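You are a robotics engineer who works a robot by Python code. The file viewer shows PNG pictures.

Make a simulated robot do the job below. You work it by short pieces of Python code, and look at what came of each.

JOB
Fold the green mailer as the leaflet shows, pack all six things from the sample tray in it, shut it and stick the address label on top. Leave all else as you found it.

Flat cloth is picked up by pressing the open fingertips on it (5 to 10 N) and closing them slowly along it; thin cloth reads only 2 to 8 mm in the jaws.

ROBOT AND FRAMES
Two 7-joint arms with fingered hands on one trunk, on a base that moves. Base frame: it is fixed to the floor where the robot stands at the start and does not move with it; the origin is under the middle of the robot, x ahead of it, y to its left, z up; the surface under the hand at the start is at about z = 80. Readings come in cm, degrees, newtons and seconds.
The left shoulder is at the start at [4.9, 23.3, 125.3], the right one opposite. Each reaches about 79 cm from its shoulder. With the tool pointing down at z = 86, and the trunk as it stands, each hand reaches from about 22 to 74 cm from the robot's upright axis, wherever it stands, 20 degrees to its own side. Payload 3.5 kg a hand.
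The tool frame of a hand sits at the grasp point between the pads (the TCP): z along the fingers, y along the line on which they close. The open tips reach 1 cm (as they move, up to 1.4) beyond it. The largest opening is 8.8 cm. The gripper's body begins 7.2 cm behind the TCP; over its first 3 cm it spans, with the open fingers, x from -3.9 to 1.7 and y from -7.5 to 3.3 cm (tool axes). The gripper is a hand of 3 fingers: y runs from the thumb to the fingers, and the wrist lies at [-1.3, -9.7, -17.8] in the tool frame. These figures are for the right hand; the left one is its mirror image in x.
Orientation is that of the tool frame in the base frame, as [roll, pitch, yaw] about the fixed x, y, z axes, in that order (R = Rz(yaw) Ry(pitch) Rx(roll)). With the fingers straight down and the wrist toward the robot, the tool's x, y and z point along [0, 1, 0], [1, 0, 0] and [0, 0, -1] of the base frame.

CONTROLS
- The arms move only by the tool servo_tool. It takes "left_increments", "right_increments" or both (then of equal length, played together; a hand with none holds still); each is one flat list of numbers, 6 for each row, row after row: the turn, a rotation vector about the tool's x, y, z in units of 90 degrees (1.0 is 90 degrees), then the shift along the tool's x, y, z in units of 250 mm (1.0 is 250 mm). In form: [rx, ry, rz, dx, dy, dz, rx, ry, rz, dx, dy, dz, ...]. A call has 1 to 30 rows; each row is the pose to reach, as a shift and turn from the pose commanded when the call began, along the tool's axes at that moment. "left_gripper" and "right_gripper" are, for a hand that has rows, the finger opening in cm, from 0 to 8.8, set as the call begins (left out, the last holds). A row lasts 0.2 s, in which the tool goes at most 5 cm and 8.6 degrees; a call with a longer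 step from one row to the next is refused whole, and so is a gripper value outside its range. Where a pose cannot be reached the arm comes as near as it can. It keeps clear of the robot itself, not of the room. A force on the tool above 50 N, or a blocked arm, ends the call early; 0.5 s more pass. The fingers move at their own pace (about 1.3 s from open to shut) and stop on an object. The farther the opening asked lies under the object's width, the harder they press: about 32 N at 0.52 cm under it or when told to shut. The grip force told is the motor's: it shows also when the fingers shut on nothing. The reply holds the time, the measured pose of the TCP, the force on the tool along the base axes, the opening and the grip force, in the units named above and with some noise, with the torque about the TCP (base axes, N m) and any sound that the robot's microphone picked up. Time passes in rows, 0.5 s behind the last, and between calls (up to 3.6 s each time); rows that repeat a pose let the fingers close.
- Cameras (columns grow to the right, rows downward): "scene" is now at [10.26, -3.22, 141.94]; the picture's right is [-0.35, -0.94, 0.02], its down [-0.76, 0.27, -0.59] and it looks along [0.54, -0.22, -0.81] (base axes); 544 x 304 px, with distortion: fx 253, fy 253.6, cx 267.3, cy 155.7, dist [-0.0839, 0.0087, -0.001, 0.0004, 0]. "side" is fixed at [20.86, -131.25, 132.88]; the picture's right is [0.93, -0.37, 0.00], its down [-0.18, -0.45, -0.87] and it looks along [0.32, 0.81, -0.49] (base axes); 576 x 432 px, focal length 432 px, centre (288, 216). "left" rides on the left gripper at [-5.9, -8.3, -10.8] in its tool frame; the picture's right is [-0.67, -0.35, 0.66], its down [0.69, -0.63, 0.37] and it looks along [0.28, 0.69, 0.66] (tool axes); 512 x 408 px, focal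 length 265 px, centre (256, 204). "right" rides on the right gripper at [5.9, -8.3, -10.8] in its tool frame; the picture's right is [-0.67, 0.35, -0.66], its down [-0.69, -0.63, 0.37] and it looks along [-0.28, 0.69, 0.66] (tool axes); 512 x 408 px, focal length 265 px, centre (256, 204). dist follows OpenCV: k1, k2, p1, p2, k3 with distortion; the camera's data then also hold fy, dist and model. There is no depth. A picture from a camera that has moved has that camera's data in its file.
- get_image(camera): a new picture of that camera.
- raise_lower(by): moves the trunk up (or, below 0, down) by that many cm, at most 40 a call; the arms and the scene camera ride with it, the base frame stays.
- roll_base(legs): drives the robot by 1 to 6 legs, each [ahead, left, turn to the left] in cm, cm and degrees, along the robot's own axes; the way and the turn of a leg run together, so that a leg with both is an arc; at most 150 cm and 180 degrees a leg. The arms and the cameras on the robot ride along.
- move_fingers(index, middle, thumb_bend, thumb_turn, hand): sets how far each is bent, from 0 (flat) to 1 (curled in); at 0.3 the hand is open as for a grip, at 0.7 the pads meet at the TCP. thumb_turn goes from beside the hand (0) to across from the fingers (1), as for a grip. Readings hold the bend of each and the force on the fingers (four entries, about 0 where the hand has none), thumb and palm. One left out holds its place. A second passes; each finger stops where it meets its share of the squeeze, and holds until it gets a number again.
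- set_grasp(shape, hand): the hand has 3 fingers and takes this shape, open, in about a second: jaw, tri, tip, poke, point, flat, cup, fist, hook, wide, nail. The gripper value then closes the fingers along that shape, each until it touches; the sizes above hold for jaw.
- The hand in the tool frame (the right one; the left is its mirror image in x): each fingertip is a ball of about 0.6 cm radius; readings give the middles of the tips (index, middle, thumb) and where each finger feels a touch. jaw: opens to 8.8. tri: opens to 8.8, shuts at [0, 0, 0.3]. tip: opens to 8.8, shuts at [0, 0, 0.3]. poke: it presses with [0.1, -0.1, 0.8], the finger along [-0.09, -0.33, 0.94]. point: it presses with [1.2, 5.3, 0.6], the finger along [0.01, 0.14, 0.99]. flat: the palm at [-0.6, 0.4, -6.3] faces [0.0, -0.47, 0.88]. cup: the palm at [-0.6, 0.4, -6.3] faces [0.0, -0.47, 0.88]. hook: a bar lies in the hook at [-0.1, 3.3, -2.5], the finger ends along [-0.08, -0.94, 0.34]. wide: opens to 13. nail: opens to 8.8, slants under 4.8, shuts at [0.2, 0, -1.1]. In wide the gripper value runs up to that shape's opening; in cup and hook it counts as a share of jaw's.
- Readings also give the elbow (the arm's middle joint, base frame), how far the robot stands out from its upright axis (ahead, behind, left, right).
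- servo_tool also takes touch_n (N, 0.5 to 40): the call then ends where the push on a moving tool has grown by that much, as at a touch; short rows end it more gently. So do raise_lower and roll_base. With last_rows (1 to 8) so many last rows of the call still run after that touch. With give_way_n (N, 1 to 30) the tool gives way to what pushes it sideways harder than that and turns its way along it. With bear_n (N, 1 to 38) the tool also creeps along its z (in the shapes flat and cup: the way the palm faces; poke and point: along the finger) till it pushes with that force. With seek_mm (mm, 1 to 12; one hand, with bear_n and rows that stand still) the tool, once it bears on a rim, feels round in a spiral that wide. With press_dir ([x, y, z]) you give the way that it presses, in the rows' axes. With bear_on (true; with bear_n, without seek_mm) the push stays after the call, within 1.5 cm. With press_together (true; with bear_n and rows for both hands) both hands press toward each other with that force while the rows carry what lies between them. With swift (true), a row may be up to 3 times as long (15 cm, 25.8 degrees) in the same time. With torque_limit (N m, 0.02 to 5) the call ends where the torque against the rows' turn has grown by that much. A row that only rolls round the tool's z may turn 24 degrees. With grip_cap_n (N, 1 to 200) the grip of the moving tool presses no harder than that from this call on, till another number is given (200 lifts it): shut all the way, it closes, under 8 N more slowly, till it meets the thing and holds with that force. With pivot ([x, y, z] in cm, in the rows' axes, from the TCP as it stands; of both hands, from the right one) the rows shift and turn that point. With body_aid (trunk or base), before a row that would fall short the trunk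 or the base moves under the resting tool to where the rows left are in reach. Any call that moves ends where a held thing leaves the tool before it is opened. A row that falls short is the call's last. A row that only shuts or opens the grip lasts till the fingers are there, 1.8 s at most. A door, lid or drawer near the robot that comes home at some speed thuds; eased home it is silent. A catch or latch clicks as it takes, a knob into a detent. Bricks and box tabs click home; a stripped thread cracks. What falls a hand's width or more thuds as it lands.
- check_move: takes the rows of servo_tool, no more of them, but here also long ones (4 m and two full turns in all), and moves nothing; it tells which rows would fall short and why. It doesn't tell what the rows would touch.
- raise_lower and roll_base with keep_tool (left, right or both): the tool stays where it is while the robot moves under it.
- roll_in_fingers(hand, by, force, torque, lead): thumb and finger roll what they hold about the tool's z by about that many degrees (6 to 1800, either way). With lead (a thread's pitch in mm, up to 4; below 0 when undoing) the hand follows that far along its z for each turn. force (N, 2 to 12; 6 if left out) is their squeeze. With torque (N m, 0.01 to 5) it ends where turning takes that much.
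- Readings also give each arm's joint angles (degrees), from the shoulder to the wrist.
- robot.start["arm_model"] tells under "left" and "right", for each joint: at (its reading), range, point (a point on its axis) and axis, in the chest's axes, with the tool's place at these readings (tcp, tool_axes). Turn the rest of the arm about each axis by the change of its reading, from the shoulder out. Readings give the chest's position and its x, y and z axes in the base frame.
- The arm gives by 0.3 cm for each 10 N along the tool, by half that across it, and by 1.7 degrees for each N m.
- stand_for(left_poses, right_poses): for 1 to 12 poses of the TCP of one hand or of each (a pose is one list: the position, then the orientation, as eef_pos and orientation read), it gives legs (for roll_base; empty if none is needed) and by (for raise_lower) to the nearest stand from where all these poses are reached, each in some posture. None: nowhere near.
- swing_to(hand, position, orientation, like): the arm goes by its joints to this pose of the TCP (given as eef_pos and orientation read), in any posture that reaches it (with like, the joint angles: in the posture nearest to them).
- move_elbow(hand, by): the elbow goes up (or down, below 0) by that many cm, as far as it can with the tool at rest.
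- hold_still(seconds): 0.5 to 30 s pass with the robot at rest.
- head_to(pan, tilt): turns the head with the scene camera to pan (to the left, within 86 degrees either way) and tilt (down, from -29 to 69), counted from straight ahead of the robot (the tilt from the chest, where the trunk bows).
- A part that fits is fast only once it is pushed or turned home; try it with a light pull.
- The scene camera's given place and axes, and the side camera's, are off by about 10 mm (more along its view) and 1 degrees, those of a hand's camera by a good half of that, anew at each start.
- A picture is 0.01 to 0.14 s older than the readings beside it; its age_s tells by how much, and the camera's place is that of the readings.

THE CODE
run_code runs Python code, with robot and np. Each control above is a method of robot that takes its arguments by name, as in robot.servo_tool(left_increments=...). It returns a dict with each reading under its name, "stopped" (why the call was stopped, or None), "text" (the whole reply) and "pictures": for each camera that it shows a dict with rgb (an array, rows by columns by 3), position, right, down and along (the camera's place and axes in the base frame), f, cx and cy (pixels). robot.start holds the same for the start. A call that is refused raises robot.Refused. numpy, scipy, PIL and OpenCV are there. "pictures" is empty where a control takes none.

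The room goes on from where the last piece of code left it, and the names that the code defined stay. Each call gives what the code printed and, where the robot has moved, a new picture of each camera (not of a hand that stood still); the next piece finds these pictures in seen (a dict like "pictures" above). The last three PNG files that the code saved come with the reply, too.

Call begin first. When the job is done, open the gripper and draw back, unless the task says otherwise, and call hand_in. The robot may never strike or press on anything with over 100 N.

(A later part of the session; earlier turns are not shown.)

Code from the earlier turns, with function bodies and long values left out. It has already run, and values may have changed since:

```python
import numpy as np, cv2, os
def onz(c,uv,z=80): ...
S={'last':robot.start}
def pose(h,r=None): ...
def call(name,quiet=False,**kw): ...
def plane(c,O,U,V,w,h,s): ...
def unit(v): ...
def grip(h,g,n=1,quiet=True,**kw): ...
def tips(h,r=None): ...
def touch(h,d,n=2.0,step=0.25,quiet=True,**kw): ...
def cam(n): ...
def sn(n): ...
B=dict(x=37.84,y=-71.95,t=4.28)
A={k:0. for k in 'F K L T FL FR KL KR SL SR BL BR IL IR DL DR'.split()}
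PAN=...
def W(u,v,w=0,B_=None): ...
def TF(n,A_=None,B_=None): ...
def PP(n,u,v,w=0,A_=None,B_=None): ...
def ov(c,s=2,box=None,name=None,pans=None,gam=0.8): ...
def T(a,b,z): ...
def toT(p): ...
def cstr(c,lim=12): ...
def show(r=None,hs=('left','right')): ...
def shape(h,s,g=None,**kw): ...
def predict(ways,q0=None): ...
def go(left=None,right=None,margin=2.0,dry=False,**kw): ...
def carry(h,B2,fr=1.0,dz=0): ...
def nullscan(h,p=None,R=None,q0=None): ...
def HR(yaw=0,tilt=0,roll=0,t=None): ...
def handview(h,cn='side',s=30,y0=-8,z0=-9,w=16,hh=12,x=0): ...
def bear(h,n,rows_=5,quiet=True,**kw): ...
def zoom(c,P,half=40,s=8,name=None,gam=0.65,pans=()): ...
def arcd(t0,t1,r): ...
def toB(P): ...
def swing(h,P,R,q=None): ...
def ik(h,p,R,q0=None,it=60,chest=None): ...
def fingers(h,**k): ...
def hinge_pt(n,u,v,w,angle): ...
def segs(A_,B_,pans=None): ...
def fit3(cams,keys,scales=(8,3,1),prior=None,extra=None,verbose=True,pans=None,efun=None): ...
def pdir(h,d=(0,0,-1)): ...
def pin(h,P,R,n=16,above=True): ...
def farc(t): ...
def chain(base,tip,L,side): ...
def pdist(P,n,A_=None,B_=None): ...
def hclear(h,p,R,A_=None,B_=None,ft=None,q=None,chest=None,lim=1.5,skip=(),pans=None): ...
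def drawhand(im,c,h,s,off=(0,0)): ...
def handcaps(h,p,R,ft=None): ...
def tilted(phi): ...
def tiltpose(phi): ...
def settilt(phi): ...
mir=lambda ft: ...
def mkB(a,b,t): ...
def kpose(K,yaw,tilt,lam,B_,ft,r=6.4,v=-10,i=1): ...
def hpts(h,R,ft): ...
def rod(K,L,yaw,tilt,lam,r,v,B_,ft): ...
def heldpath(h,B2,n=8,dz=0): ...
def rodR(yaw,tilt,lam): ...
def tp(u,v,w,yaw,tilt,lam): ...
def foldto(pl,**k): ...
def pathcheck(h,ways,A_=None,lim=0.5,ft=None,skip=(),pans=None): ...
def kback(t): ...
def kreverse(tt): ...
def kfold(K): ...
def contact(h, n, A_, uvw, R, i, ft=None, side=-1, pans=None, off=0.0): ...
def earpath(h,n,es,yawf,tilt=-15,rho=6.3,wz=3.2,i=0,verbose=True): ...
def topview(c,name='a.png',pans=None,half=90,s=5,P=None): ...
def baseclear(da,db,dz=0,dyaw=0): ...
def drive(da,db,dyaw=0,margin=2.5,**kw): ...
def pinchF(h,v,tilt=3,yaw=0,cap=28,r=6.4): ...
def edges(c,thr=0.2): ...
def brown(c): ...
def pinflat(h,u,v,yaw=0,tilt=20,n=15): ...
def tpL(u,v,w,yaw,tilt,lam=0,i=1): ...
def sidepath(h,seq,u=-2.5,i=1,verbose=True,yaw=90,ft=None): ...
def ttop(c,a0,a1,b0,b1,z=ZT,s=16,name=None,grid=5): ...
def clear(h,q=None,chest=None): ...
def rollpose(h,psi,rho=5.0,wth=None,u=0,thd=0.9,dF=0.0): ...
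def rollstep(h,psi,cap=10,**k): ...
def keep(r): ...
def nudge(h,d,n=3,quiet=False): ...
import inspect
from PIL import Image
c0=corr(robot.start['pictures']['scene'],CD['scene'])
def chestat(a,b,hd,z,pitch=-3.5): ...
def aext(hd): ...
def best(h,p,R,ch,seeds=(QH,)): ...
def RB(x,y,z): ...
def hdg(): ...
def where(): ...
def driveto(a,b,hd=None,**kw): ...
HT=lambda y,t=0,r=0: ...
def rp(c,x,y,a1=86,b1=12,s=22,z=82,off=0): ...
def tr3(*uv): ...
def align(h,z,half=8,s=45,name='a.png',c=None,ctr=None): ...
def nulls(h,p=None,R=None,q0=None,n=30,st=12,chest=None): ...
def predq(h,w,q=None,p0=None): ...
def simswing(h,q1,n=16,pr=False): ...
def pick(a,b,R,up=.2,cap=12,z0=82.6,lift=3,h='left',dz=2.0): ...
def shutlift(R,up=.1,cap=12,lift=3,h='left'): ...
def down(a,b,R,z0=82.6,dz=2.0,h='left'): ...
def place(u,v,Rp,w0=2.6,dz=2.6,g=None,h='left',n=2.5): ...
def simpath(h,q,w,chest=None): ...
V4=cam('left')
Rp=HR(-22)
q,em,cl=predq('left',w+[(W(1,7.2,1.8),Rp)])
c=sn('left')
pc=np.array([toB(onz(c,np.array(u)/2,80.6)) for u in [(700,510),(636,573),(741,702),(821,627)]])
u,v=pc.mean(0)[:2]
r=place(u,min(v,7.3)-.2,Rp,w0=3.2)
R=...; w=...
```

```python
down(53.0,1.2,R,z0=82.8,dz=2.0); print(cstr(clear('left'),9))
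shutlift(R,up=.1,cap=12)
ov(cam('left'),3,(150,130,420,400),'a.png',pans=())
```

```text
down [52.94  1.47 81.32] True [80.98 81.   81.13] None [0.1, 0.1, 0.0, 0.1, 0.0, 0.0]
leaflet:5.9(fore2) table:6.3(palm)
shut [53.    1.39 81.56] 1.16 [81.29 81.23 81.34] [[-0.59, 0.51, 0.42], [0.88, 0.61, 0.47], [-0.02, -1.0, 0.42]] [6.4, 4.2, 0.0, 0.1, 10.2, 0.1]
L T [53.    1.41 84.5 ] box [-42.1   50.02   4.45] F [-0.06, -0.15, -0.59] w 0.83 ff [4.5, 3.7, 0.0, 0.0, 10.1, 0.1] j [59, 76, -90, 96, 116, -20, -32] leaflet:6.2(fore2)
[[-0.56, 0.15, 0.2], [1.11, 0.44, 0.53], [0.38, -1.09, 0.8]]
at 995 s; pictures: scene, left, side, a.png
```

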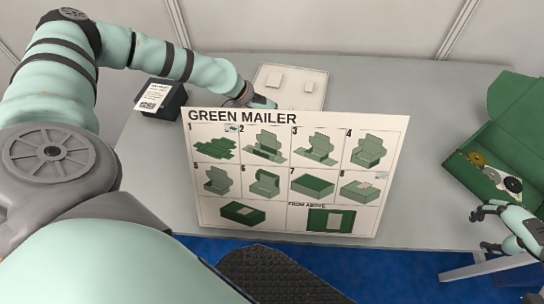

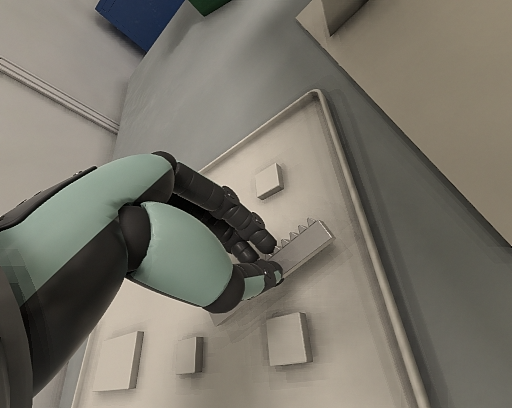

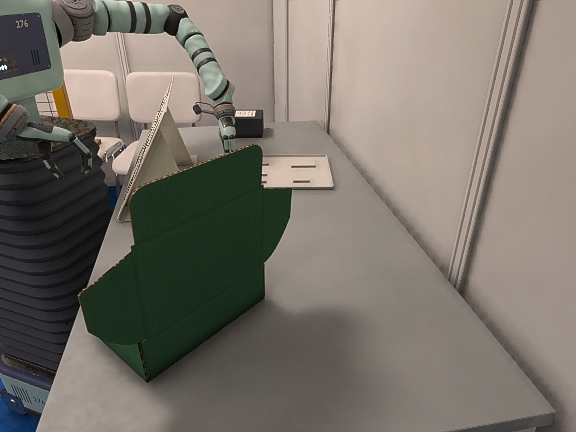

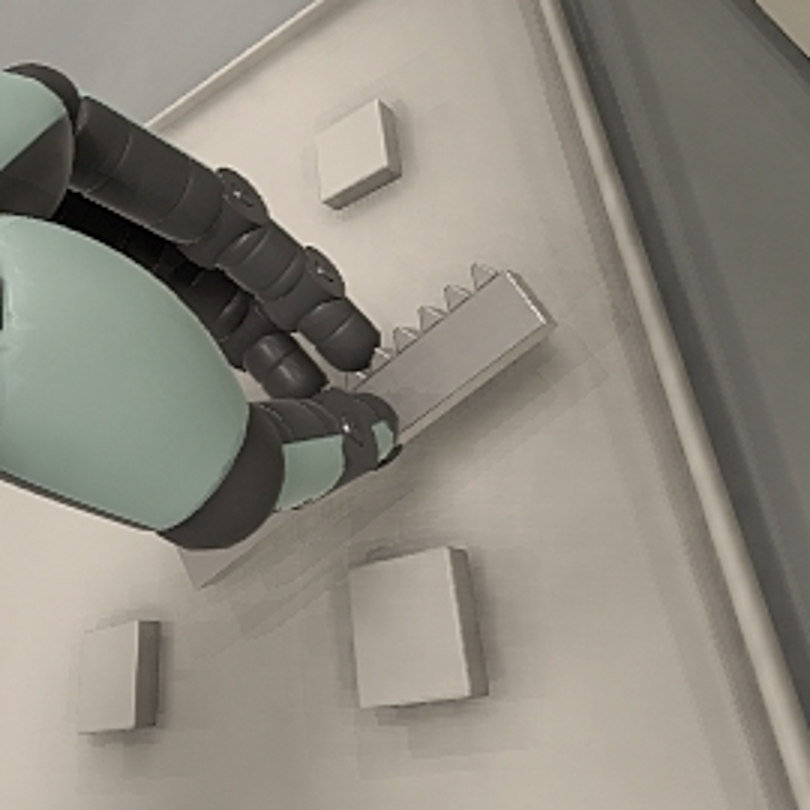

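```python
p,_=pose('left'); r=go(left=(p+[0,0,-2.7],R),step=.3,touch_n=2.5); print(r.get('left_touch'))
grip('left',2.6);grip('left',2.6)
go(left=(T(53.6,1.2,85),R),step=1); align('left',81.2,half=6,s=60); print(toT(tips('left')))
```

```text
L T [53.07  1.4  81.92] box [-42.05  50.07   1.87] F [-0.4, 0.1, 0.6] w 0.83 ff [4.5, 3.8, 0.0, 0.1, 10.5, 0.0] j [56, 73, -89, 92, 115, -18, -34] leaflet:5.8(fore2) table:6.8(palm)
STOPPED stopped in row 9 (left hand): the force on the tool changed by as much as was asked; the commanded pose now lies on the row's line
[[-0.48, 0.17, 0.33], [1.13, 0.38, 0.5], [0.4, -1.15, 0.71]]
L T [53.47  1.22 84.93] box [-41.66  50.27   4.88] F [0.0, 0.0, 0.2] w 2.75 ff [0.1, 0.0, 0.1, 0.0, 0.1, 0.0] j [59, 76, -88, 95, 116, -22, -31] leaflet:6.5(fore2)
[[53.3  -0.7  84.68]
 [54.83 -0.43 84.61]
 [53.05  3.18 84.75]]
at 1000 s; pictures: scene, left, side, a.png
```

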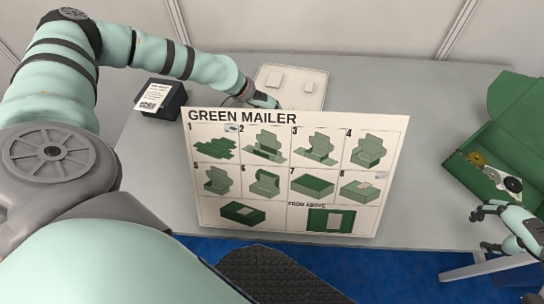

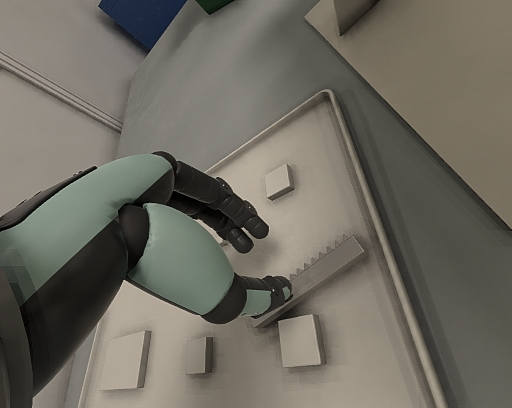

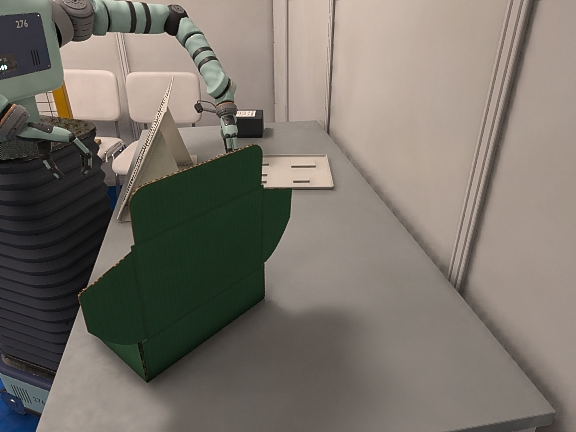

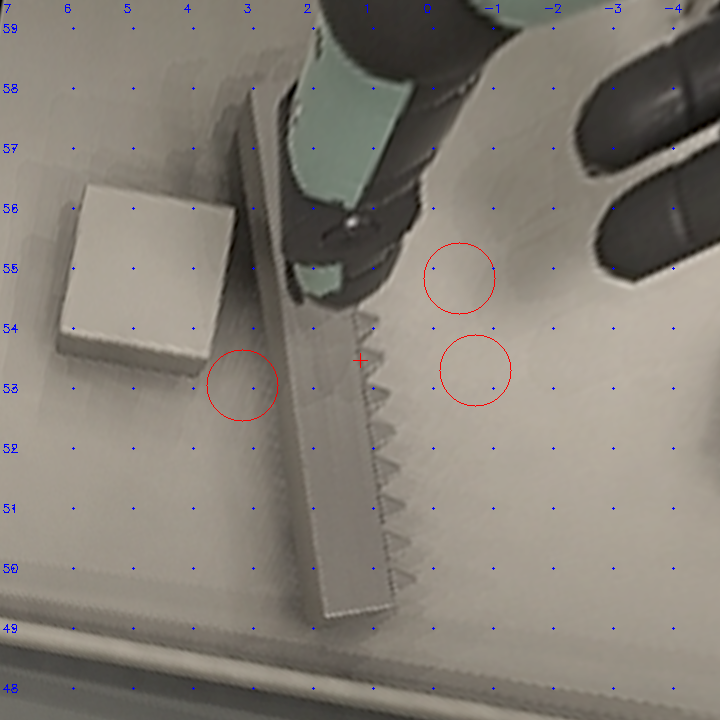

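```python
R=HT(-82)
down(53.05,1.2,R,z0=82.8,dz=2.0)
grip('left',0,grip_cap_n=5); r=S['last']; print(r['left_grip_width'],toT(tips('left')),r.get('left_touch'))
p,_=pose('left'); go(left=(p+T(.8,-2.4,.05),R),step=.5); print(S['last'].get('left_touch'))
grip('left',2.8);grip('left',2.8)
go(left=(T(54.2,-1,85),R),step=1); align('left',81.2,half=6,s=60); print(toT(tips('left')))
```

```text
down [53.05  1.14 81.44] True [81.19 81.14 81.18] None [0.1, 0.0, 0.0, 0.0, 0.1, 0.0]
1.1 [[52.71 -0.01 81.15]
 [54.03  0.28 81.13]
 [52.83  2.79 81.19]] [[-0.51, 0.51, 0.41], [0.9, 0.45, 0.35], [0.01, -0.98, 0.31]]
L T [53.98 -1.29 81.45] box [-39.39  49.08   1.4 ] F [0.2, 0.5, 1.5] w 1.09 ff [4.0, 1.3, 0.0, 0.0, 7.0, 0.1] j [54, 68, -83, 86, 120, -25, -39] leaflet:5.9(fore2) table:6.2(palm)
[[-0.41, 0.55, 0.37], [1.02, 0.61, 0.23], [-0.03, -1.09, 0.37]]
L T [54.03 -1.05 85.08] box [-39.54  49.27   5.03] F [0.1, 1.0, -0.1] w 3.02 ff [0.1, 0.0, 0.0, 0.0, 0.0, 0.0] j [57, 72, -83, 91, 119, -27, -34] leaflet:6.8(fore2)
[[53.75 -3.05 84.69]
 [55.28 -2.89 84.75]
 [53.64  0.96 84.86]]
at 1010 s; pictures: scene, left, side, a.png
```

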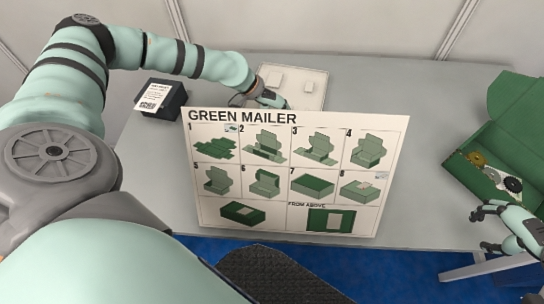

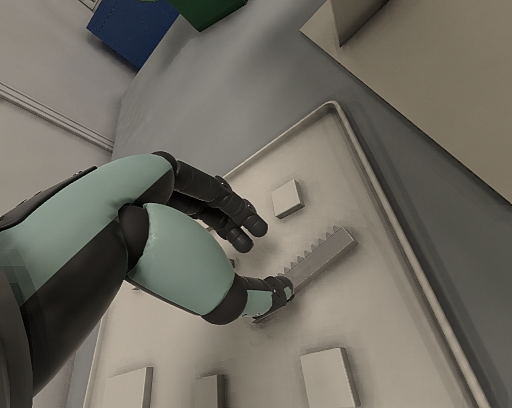

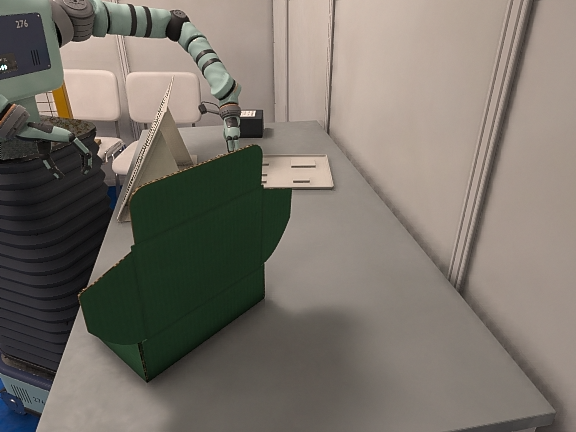

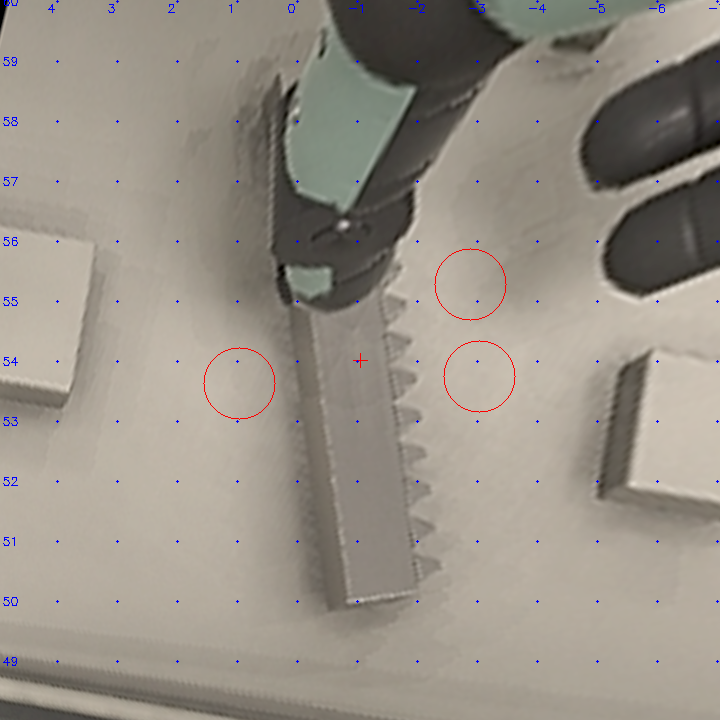

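```python
R=HT(-83)
down(54.42,-.9,R,z0=82.8,dz=2.0)
r=bear('left',2.5,4,left_gripper=2.4); print(toT(pose('left')[0]),toT(tips('left'))[:,2])
r=bear('left',2.5,6,left_gripper=0,grip_cap_n=10); print(toT(pose('left')[0]),r['left_grip_width'],toT(tips('left'))[:,2],r.get('left_touch'),r['left_finger forces'])
p,_=pose('left'); r=go(left=(p+[0,0,3],R),step=.6,hold=3); print(r.get('left_touch'))
ov(cam('left'),3,(150,130,420,400),'a.png',pans=())
```

```text
down [54.52 -0.85 81.33] True [81.01 80.97 81.27] None [0.0, 0.1, 0.1, 0.1, 0.0, 0.0]
[54.43 -0.94 81.48] [81.16 81.21 81.2 ]
[54.42 -0.97 81.48] 1.04 [81.16 81.25 81.28] [[-0.5, 0.76, 0.45], [0.87, 0.66, 0.37], [-0.01, -1.02, 0.22]] [8.6, 3.2, 0.0, 0.0, 10.1, 0.1]
L T [54.34 -0.93 84.19] box [-39.44  49.58   4.14] F [0.05, -0.12, -0.93] w 1.04 ff [6.3, 3.7, 0.0, 0.0, 9.9, 0.0] j [55, 71, -81, 89, 119, -29, -36] leaflet:6.7(fore2)
[[-0.52, 0.62, 0.42], [0.95, 0.54, 0.33], [-0.03, -0.92, 0.2]]
at 1018 s; pictures: scene, left, side, a.png
```

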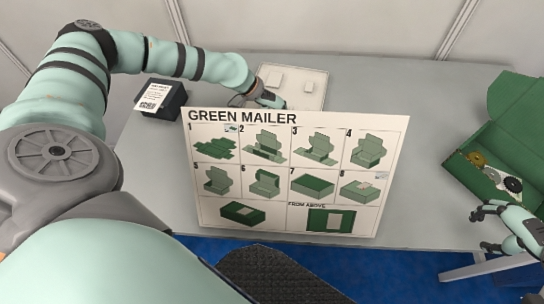

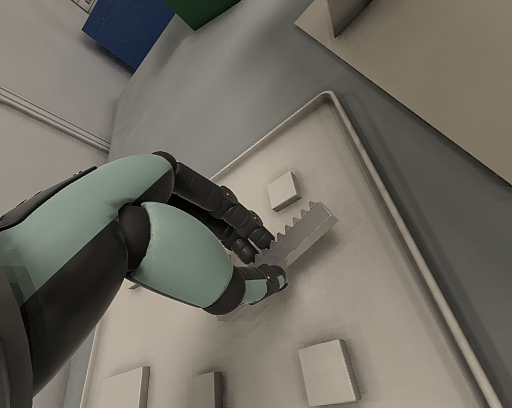

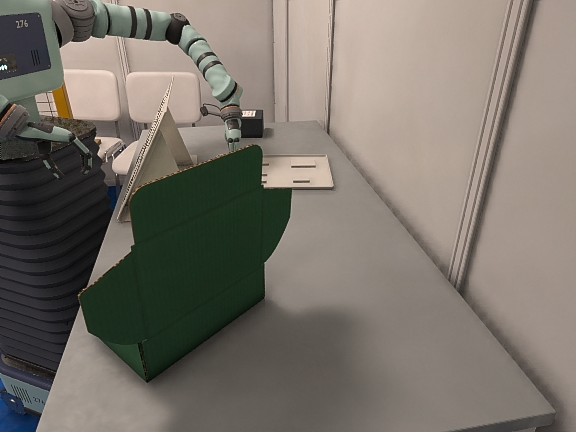

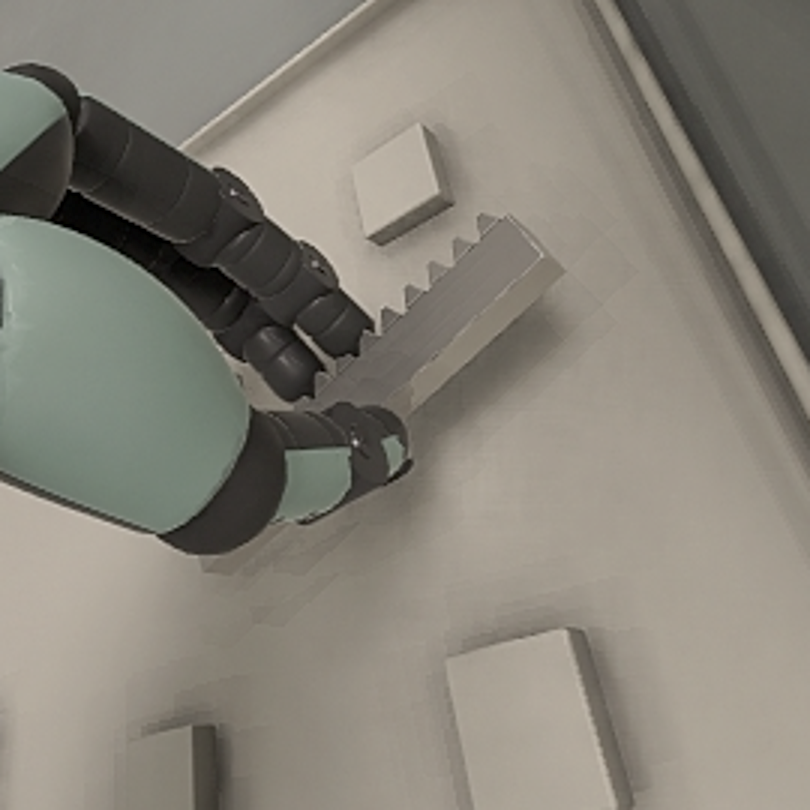

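```python
r=call('hold_still',quiet=True,seconds=2); print(r['left_grip_width'],r.get('left_touch'))
w=[(T(56,-1,88),R),(T(58,-2,92),R)]; r=go(left=w,step=1.5); print(r.get('left_touch'))
print(baseclear(0,-36))
driveto(-3.5,-40); show(hs=('left',)); print(S['last'].get('left_touch'))
for (u,v,y,t) in [(-4.0,-4.2,28,0),(-4.0,-4.2,28,15),(-4.0,-4.2,20,20),(5.3,2.5,0,-10),(-.7,1.3,-30,0)]:
    Rp=HR(y,t); P=W(u,v,1.2); q,*o=simpath('left',np.array(S['last']['left_joint angles']),[(T(50,-50,98),HT(-70)),(W(u,v,14),Rp),(P,Rp)]); print(u,v,y,t,q.astype(int),o,hclear('left',P,Rp,q=q,lim=1.2))
```

```text
1.04 [[-0.43, 0.61, 0.38], [0.9, 0.56, 0.28], [-0.02, -0.92, 0.17]]
L T [58.04 -1.88 92.22] box [-36.36  51.85  12.17] F [-0.6, -0.2, -0.9] w 0.99 ff [6.1, 3.6, 0.0, 0.0, 9.7, 0.0] j [64, 74, -79, 87, 129, -41, -34] 
[[-0.53, 0.58, 0.41], [0.88, 0.61, 0.26], [0.05, -1.06, 0.3]]
{}
robot [ -3.66 -39.6    0.  ] -30.200000000000003 None
L T [ 56.74 -38.86  92.2 ] box [-8.53 27.47 12.15] F [-0.2, 0.5, -0.6] w 1.08 ff [5.9, 4.0, 0.0, 0.0, 9.9, 0.0] j [64, 74, -79, 87, 129, -41, -34] 
[[-0.55, 0.61, 0.3], [1.04, 0.51, 0.17], [0.01, -1.01, 0.23]]
-4.0 -4.2 28 0 [  76   20 -101   91   58  -87  141] [np.float64(0.0), 6.0, 33, 28] {'base/idx2': 0.1, 'base/mid2': 0.1, 'base/th2': 0.2, 'base/mid1': 0.9, 'table/idx2': 0.4, 'table/mid2': 0.4, 'table/th2': 0.5}
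-4.0 -4.2 28 15 [  82   20 -103   84   76  -71  124] [np.float64(0.0), 8.7, 33, 34] {'base/idx2': -0.1, 'base/th2': 0.6, 'base/mid1': 0.3, 'base/mid2': -0.1, 'base/idx1': 1.1, 'table/idx2': 0.2, 'table/mid2': 0.2, 'table/mid1': 0.6}
-4.0 -4.2 20 20 [  84   21 -104   81   82  -64  108] [np.float64(0.0), 9.1, 33, 36] {'base/idx2': -0.2, 'base/th2': 0.7, 'base/mid1': 0.1, 'base/mid2': -0.2, 'base/idx1': 1.0, 'table/idx2': 0.1, 'table/mid2': 0.1, 'table/mid1': 0.4}
5.3 2.5 0 -10 [ 66  29 -88  77  30 -47  92] [np.float64(0.0), -0.3, 33, 39] {'base/idx2': 0.3, 'base/mid2': 0.3, 'base/th2': -0.0, 'K/idx2': 1.0, 'K/mid1': -0.6, 'K/palm': 0.7, 'K/idx0': 0.2, 'K/mid2': 0.1, 'K/mid0': -0.6, 'K/idx1': 0.6, 'L/palm': 0.6, 'L/mid0': 0.2, 'L/idx0': 0.2, 'table/mid2': 0.6, 'table/th2': 0.3}
-0.7 1.3 -30 0 [ 71  36 -95  83  62 -29  40] [np.float64(0.0), 2.3, 29, 39] {'base/idx2': 0.1, 'base/mid2': 0.1, 'base/th2': 0.2, 'base/mid1': 0.9, 'table/idx2': 0.4, 'table/mid2': 0.4, 'table/th2': 0.5}
at 1025 s; pictures: scene, right, left, side
```

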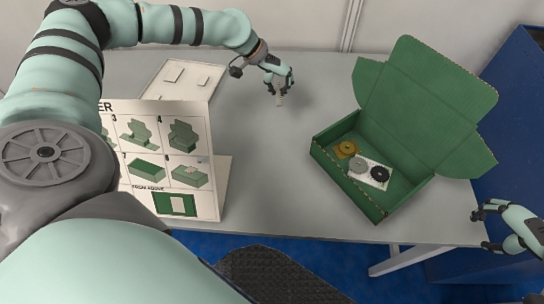

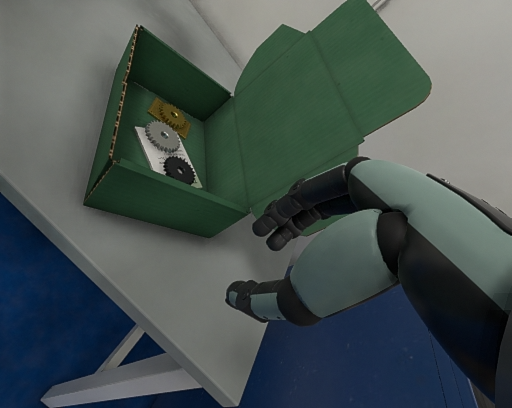

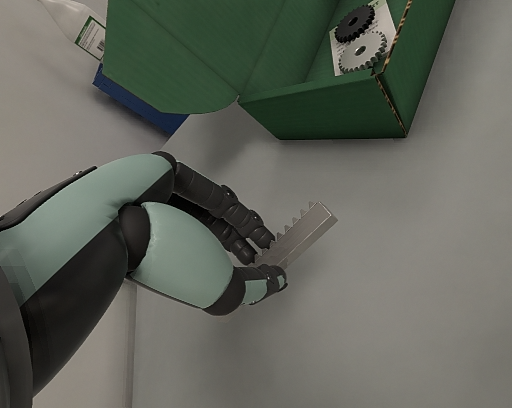

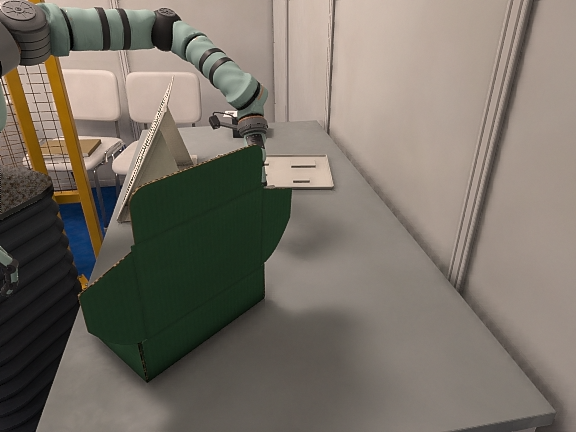

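```python
Rp=HR(26,6)
w=[(T(52,-46,97),HT(-70)),(W(-2,2,15),HR(5,3)),(W(-3.7,-4.8,11),Rp)]
print(pathcheck('left',w+[(W(-3.7,-4.8,1.5),Rp)],lim=1.0))
r=go(left=w,step=1.5,dstep=4); print(r.get('left_touch'))
if not r['stopped']:
    r=place(-3.7,-4.8,Rp,w0=3.0)
    if r and r['stopped']:
        grip('left',2.6);grip('left',2.6)
        go(left=[(W(-3.7,-4.8,11),Rp),(W(-5,4,19),HR(-10))]); c=cam('left'); ov(c,2,None,'a.png',pans=())
        im=plane(c,W(10,14,.7),W(0,-1,0)-W(0,0,0),W(-1,0,0)-W(0,0,0),28,20,36); Image.fromarray((255*(im/255.)**.7).astype(np.uint8)).save('b.png')
```

```text
{'base/idx2': (0.3, '32/32'), 'base/mid2': (0.3, '32/32'), 'base/th2': (0.7, '32/32'), 'base/mid1': (0.9, '32/32')}
L T [ 34.67 -62.95  91.  ] box [-3.81 -4.85 10.95] F [0.1, -0.1, -1.4] w 1.08 ff [5.9, 4.1, 0.0, 0.0, 9.9, 0.0] j [87, 27, -94, 101, 77, -89, 134] 
[[-0.48, 0.65, 0.3], [0.98, 0.63, 0.31], [-0.03, -0.99, 0.16]]
placed [-3.5  -4.77  1.36] True [0.96 0.94 1.32] [[-0.42, 0.57, 0.25], [0.85, 0.69, 0.3], [0.0, -0.95, 0.24]] [5.6, 5.1, 0.1, 0.0, 10.2, 0.1] leaflet:6.3(upper) table:6.1(palm)
L T [ 40.97 -56.31  98.69] box [-4.97  4.22 18.64] F [0.1, -0.2, -0.1] w 2.56 ff [0.1, 0.0, 0.1, 0.0, 0.0, 0.0] j [86, 57, -88, 117, 68, -60, 80]
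at 1041 s; pictures: scene, left, side, a.png, b.png
```

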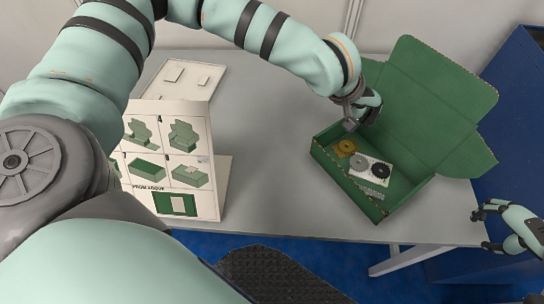

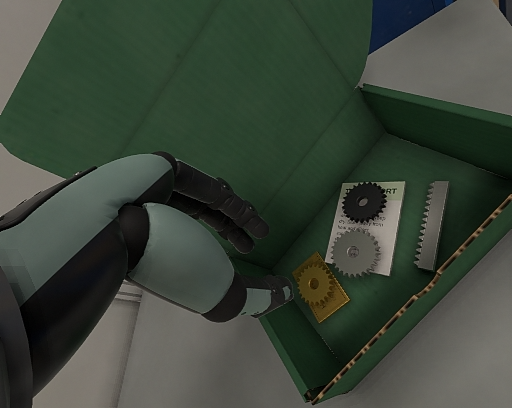

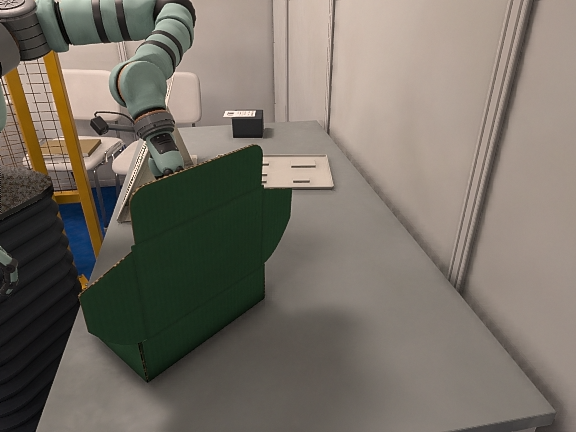

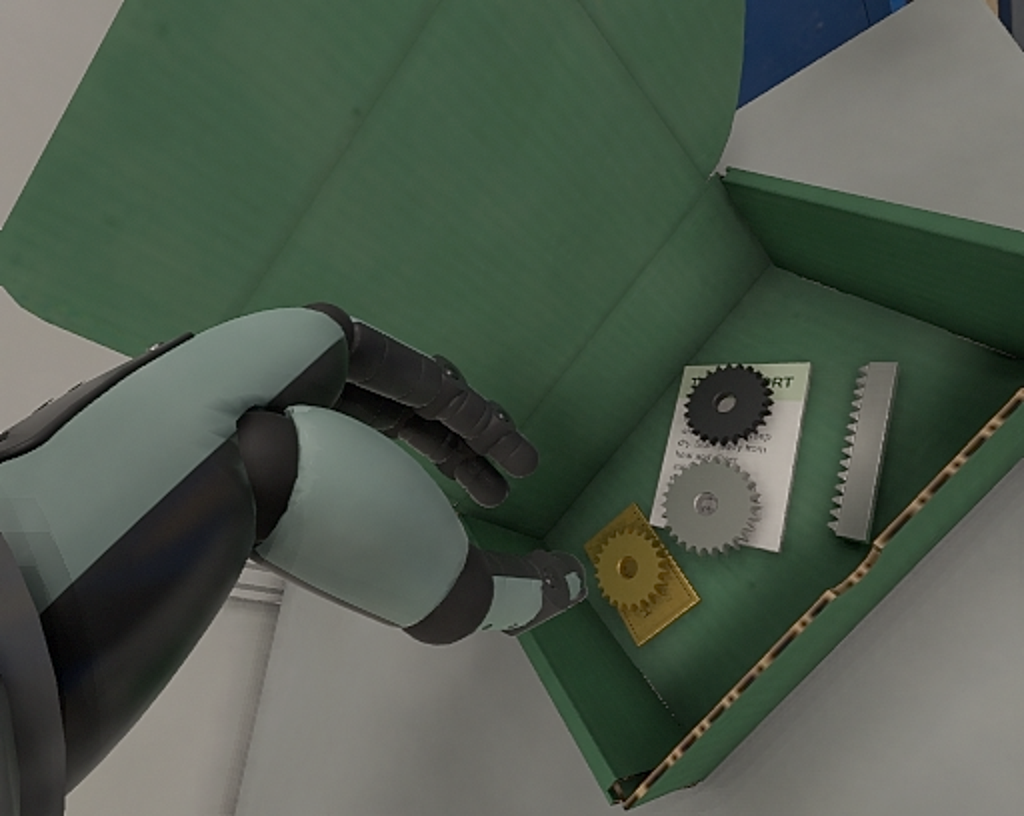

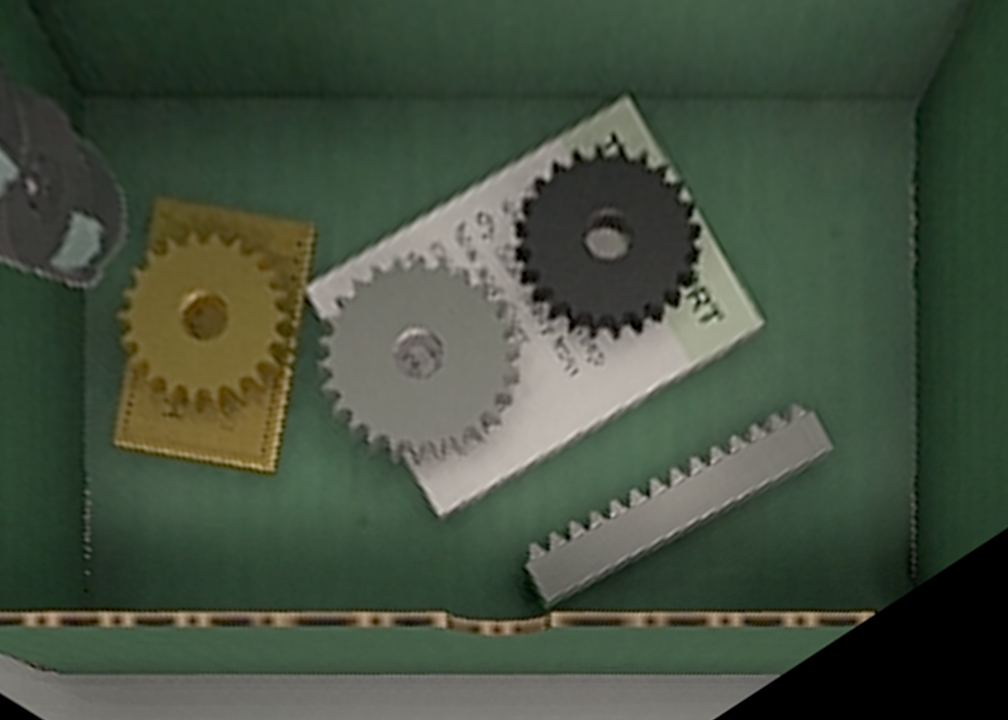

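```python
Rp=HR(-15); shape('left','jaw',5.9)
w=[(W(.9,8.0,12),Rp),(W(.9,8.0,4.5),Rp)]; print(pathcheck('left',w+[(W(.9,8,1.8),Rp),(W(2.2,7,1.8),Rp)],lim=.8), go(left=w+[(W(.9,8,1.8),Rp)],dry=True))
go(left=w,step=2); align('left',81.45,half=6,s=60); print(toT(tips('left')))
```

```text
DRY left ikerr 0.0 [ 69  40 -92  81  58 -33  52] leaflet:2.1(fore) table:6.7(palm) mutual 21.6
{'base/idx2': (0.7, '14/16'), 'base/mid2': (0.7, '14/16'), 'K/mid2': (0.7, '16/16'), 'K/mid1': (0.3, '16/16'), 'K/mid0': (0.3, '16/16')} []
L T [ 47.51 -58.44  84.62] box [0.81 7.94 4.57] F [1.0, -0.4, 0.0] w 5.68 ff [0.0, 0.0, 0.0, 0.1, 0.1, 0.1] j [72, 44, -91, 86, 60, -36, 53] leaflet:3.8(fore)
[[ 48.44 -61.87  84.31]
 [ 49.76 -61.19  84.24]
 [ 46.06 -55.15  84.37]]
at 1046 s; pictures: scene, left, side, a.png
```

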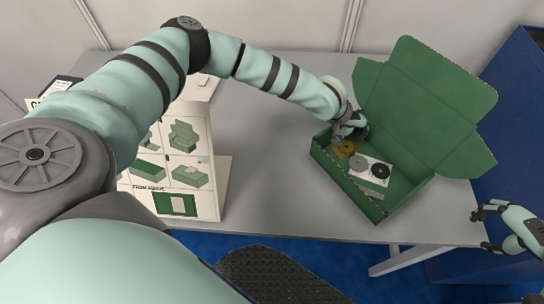

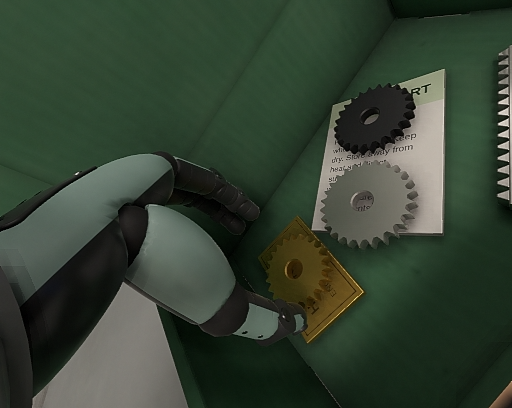

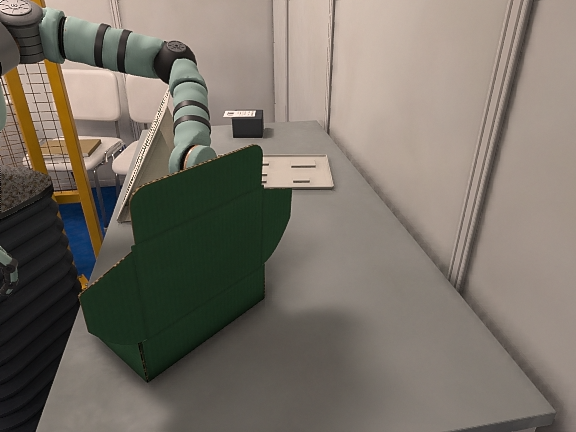

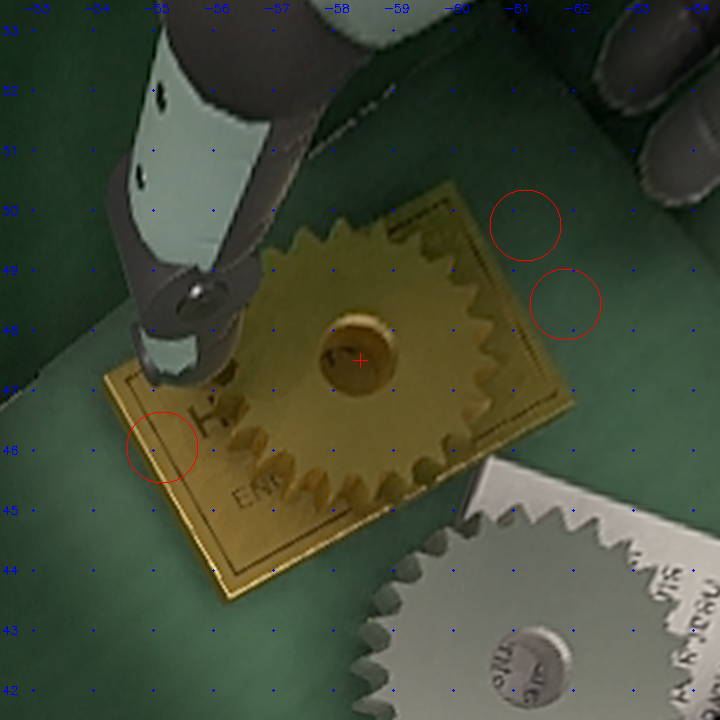

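```python
call('move_elbow',quiet=True,hand='left',by=5); print(cstr(clear('left'),9))
go(left=(W(.85,8.0,2.6),Rp),quiet=True); r=go(left=(W(.85,8.0,1.7),Rp),step=.15,touch_n=2.5,quiet=True); print(toB(pose('left')[0]))
grip('left',0,grip_cap_n=8); print(S['last']['left_grip_width'],S['last'].get('left_touch'))
p,_=pose('left'); go(left=[(p+[0,0,.4],Rp),(W(1.8,6.9,2.1),Rp)],step=.4,quiet=True); r=touch('left',[0,0,-.6],n=2.5,step=.12); print(toB(pose('left')[0]))
grip('left',5.2);grip('left',5.2)
go(left=[(W(1.3,7,6),Rp),(W(0,6,12),Rp),(W(-5,4,19),HR(-10))],step=1.5); c=cam('left')
im=plane(c,W(10,14,1.2),W(0,-1,0)-W(0,0,0),W(-1,0,0)-W(0,0,0),28,20,36); Image.fromarray((255*(im/255.)**.7).astype(np.uint8)).save('b.png')
for k in ('L','T','DL','DR','F','K'): print(k,np.round(PAN[k],2).tolist() if not isinstance(PAN[k],dict) else PAN[k])
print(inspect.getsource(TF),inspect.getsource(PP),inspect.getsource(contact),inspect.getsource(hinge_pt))
```

```text
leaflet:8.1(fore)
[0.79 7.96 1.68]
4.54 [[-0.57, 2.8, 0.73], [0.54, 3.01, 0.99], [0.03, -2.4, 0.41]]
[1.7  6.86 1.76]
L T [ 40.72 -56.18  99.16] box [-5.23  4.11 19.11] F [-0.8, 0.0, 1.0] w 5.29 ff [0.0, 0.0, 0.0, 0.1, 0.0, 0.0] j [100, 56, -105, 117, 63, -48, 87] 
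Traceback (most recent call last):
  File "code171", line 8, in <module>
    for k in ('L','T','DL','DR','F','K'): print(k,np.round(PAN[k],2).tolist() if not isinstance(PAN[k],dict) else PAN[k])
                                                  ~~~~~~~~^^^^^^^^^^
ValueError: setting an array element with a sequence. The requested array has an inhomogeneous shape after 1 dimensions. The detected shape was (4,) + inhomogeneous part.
at 1057 s; pictures: scene, left, side, b.png
```

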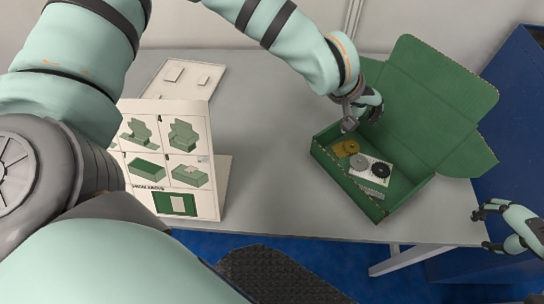

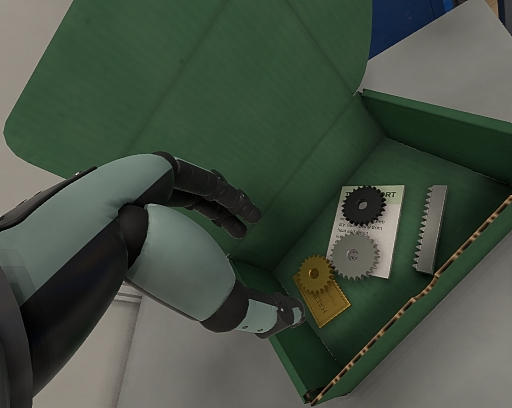

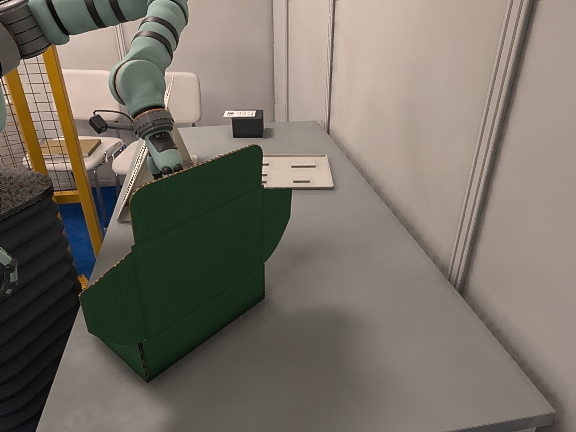

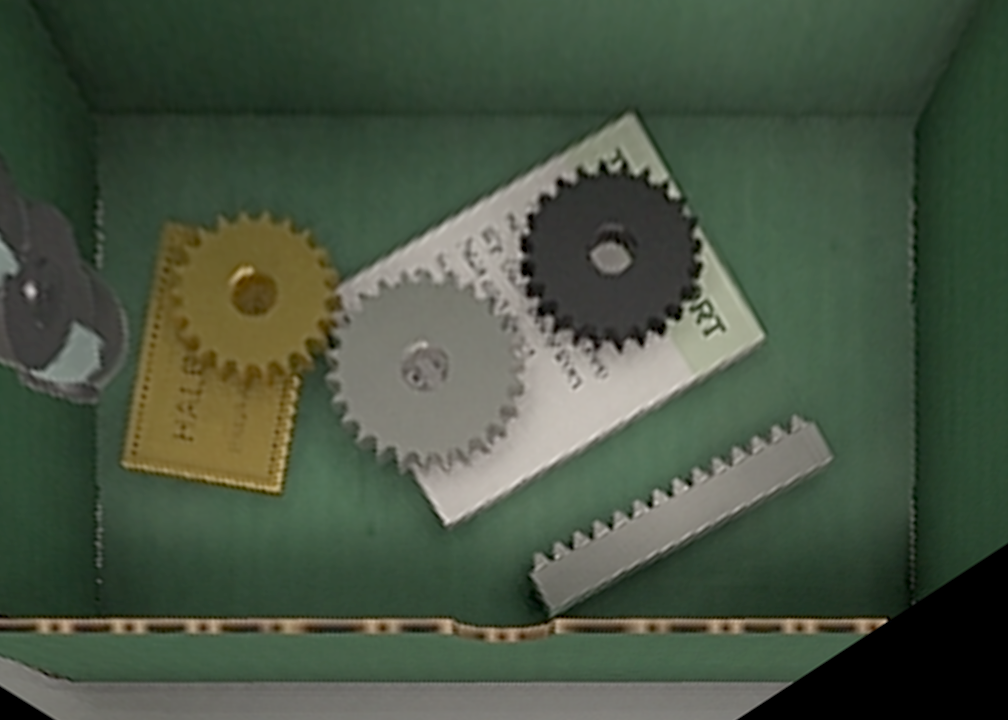

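```python
for k in ('L','T','DL','DR','F','K'): print(k,PAN[k])
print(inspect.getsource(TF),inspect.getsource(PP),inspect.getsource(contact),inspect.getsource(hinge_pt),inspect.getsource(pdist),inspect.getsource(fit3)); print(A,B)
# leaflet, rectified from the start picture and the present one
O=T(38.6,15.4,107); U=T(0,-1,0); V=unit(T(24-38.6,0,81-107))
im=plane(c0,O,U,V,41.4,29.8,34); Image.fromarray(im).save('a.png')
```

```text
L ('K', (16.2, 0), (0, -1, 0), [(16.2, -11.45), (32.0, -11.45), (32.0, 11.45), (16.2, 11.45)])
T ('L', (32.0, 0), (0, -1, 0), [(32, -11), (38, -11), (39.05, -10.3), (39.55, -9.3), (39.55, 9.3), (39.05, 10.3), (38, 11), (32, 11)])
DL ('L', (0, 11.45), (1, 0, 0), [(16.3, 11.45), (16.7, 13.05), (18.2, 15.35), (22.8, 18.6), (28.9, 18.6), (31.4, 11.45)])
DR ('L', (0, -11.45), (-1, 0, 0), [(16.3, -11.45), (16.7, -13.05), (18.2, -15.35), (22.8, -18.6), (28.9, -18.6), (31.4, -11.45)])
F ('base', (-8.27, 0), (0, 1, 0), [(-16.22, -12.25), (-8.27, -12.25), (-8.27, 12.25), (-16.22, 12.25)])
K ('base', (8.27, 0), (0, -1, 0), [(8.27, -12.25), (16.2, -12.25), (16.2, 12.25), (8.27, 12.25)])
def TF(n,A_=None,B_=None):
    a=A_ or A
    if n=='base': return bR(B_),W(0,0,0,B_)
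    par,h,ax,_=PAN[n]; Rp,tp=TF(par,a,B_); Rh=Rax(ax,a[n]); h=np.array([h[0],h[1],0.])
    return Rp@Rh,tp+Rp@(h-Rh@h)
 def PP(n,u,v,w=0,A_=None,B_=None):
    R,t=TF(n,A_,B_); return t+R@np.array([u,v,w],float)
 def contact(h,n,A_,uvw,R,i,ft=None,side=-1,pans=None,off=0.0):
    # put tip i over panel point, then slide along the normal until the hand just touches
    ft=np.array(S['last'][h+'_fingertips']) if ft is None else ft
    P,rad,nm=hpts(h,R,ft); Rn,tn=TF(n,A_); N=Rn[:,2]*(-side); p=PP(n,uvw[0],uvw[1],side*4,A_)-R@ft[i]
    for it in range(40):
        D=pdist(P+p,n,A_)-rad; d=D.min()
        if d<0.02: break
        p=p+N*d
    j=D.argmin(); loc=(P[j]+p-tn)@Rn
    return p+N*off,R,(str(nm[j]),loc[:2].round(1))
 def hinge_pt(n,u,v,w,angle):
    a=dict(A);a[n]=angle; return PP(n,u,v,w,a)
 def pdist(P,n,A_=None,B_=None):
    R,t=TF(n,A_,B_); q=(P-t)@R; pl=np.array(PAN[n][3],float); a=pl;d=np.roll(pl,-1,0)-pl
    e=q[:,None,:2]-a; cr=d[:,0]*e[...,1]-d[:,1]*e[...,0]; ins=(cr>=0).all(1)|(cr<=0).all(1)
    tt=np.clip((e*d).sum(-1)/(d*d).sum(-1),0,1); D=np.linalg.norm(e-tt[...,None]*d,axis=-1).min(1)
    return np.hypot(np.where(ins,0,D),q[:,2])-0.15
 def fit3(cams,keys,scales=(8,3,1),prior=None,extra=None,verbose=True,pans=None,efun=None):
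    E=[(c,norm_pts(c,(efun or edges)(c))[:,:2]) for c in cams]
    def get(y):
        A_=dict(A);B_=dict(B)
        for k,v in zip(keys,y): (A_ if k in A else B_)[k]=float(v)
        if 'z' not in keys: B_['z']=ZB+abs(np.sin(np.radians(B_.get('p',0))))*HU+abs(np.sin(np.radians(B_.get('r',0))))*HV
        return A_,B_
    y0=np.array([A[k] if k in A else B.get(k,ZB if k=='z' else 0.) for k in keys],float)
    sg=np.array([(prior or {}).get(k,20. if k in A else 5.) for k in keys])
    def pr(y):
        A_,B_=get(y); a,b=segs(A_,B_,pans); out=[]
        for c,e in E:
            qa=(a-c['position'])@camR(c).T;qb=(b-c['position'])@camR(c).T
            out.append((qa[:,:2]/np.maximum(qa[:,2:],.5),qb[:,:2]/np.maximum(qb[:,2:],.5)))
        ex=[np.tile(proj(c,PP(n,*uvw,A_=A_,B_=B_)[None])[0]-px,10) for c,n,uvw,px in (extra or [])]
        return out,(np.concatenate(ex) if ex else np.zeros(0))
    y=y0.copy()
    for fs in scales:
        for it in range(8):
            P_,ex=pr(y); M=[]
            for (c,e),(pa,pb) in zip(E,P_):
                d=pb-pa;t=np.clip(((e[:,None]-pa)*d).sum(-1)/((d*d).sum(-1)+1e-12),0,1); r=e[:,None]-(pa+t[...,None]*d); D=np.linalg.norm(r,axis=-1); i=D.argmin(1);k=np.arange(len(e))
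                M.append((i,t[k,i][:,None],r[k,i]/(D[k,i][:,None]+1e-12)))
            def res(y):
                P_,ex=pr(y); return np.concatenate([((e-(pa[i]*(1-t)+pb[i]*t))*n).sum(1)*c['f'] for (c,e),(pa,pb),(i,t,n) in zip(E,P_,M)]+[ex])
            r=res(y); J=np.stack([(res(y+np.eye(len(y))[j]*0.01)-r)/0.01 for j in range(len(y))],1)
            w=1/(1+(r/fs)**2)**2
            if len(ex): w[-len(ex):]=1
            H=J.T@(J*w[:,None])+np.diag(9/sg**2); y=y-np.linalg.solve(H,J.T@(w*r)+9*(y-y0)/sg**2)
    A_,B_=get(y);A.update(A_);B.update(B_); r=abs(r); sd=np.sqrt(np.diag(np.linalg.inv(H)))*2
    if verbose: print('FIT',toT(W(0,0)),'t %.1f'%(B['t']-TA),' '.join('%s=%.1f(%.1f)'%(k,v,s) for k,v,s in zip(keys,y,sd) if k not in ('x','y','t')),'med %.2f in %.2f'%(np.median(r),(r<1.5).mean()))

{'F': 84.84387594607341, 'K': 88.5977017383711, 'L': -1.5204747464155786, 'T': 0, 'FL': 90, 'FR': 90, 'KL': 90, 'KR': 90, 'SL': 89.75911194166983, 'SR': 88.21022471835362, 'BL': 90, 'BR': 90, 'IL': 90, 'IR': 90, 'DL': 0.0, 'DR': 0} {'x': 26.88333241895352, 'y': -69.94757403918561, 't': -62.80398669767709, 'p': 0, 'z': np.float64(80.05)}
at 1057 s; pictures: a.png
```

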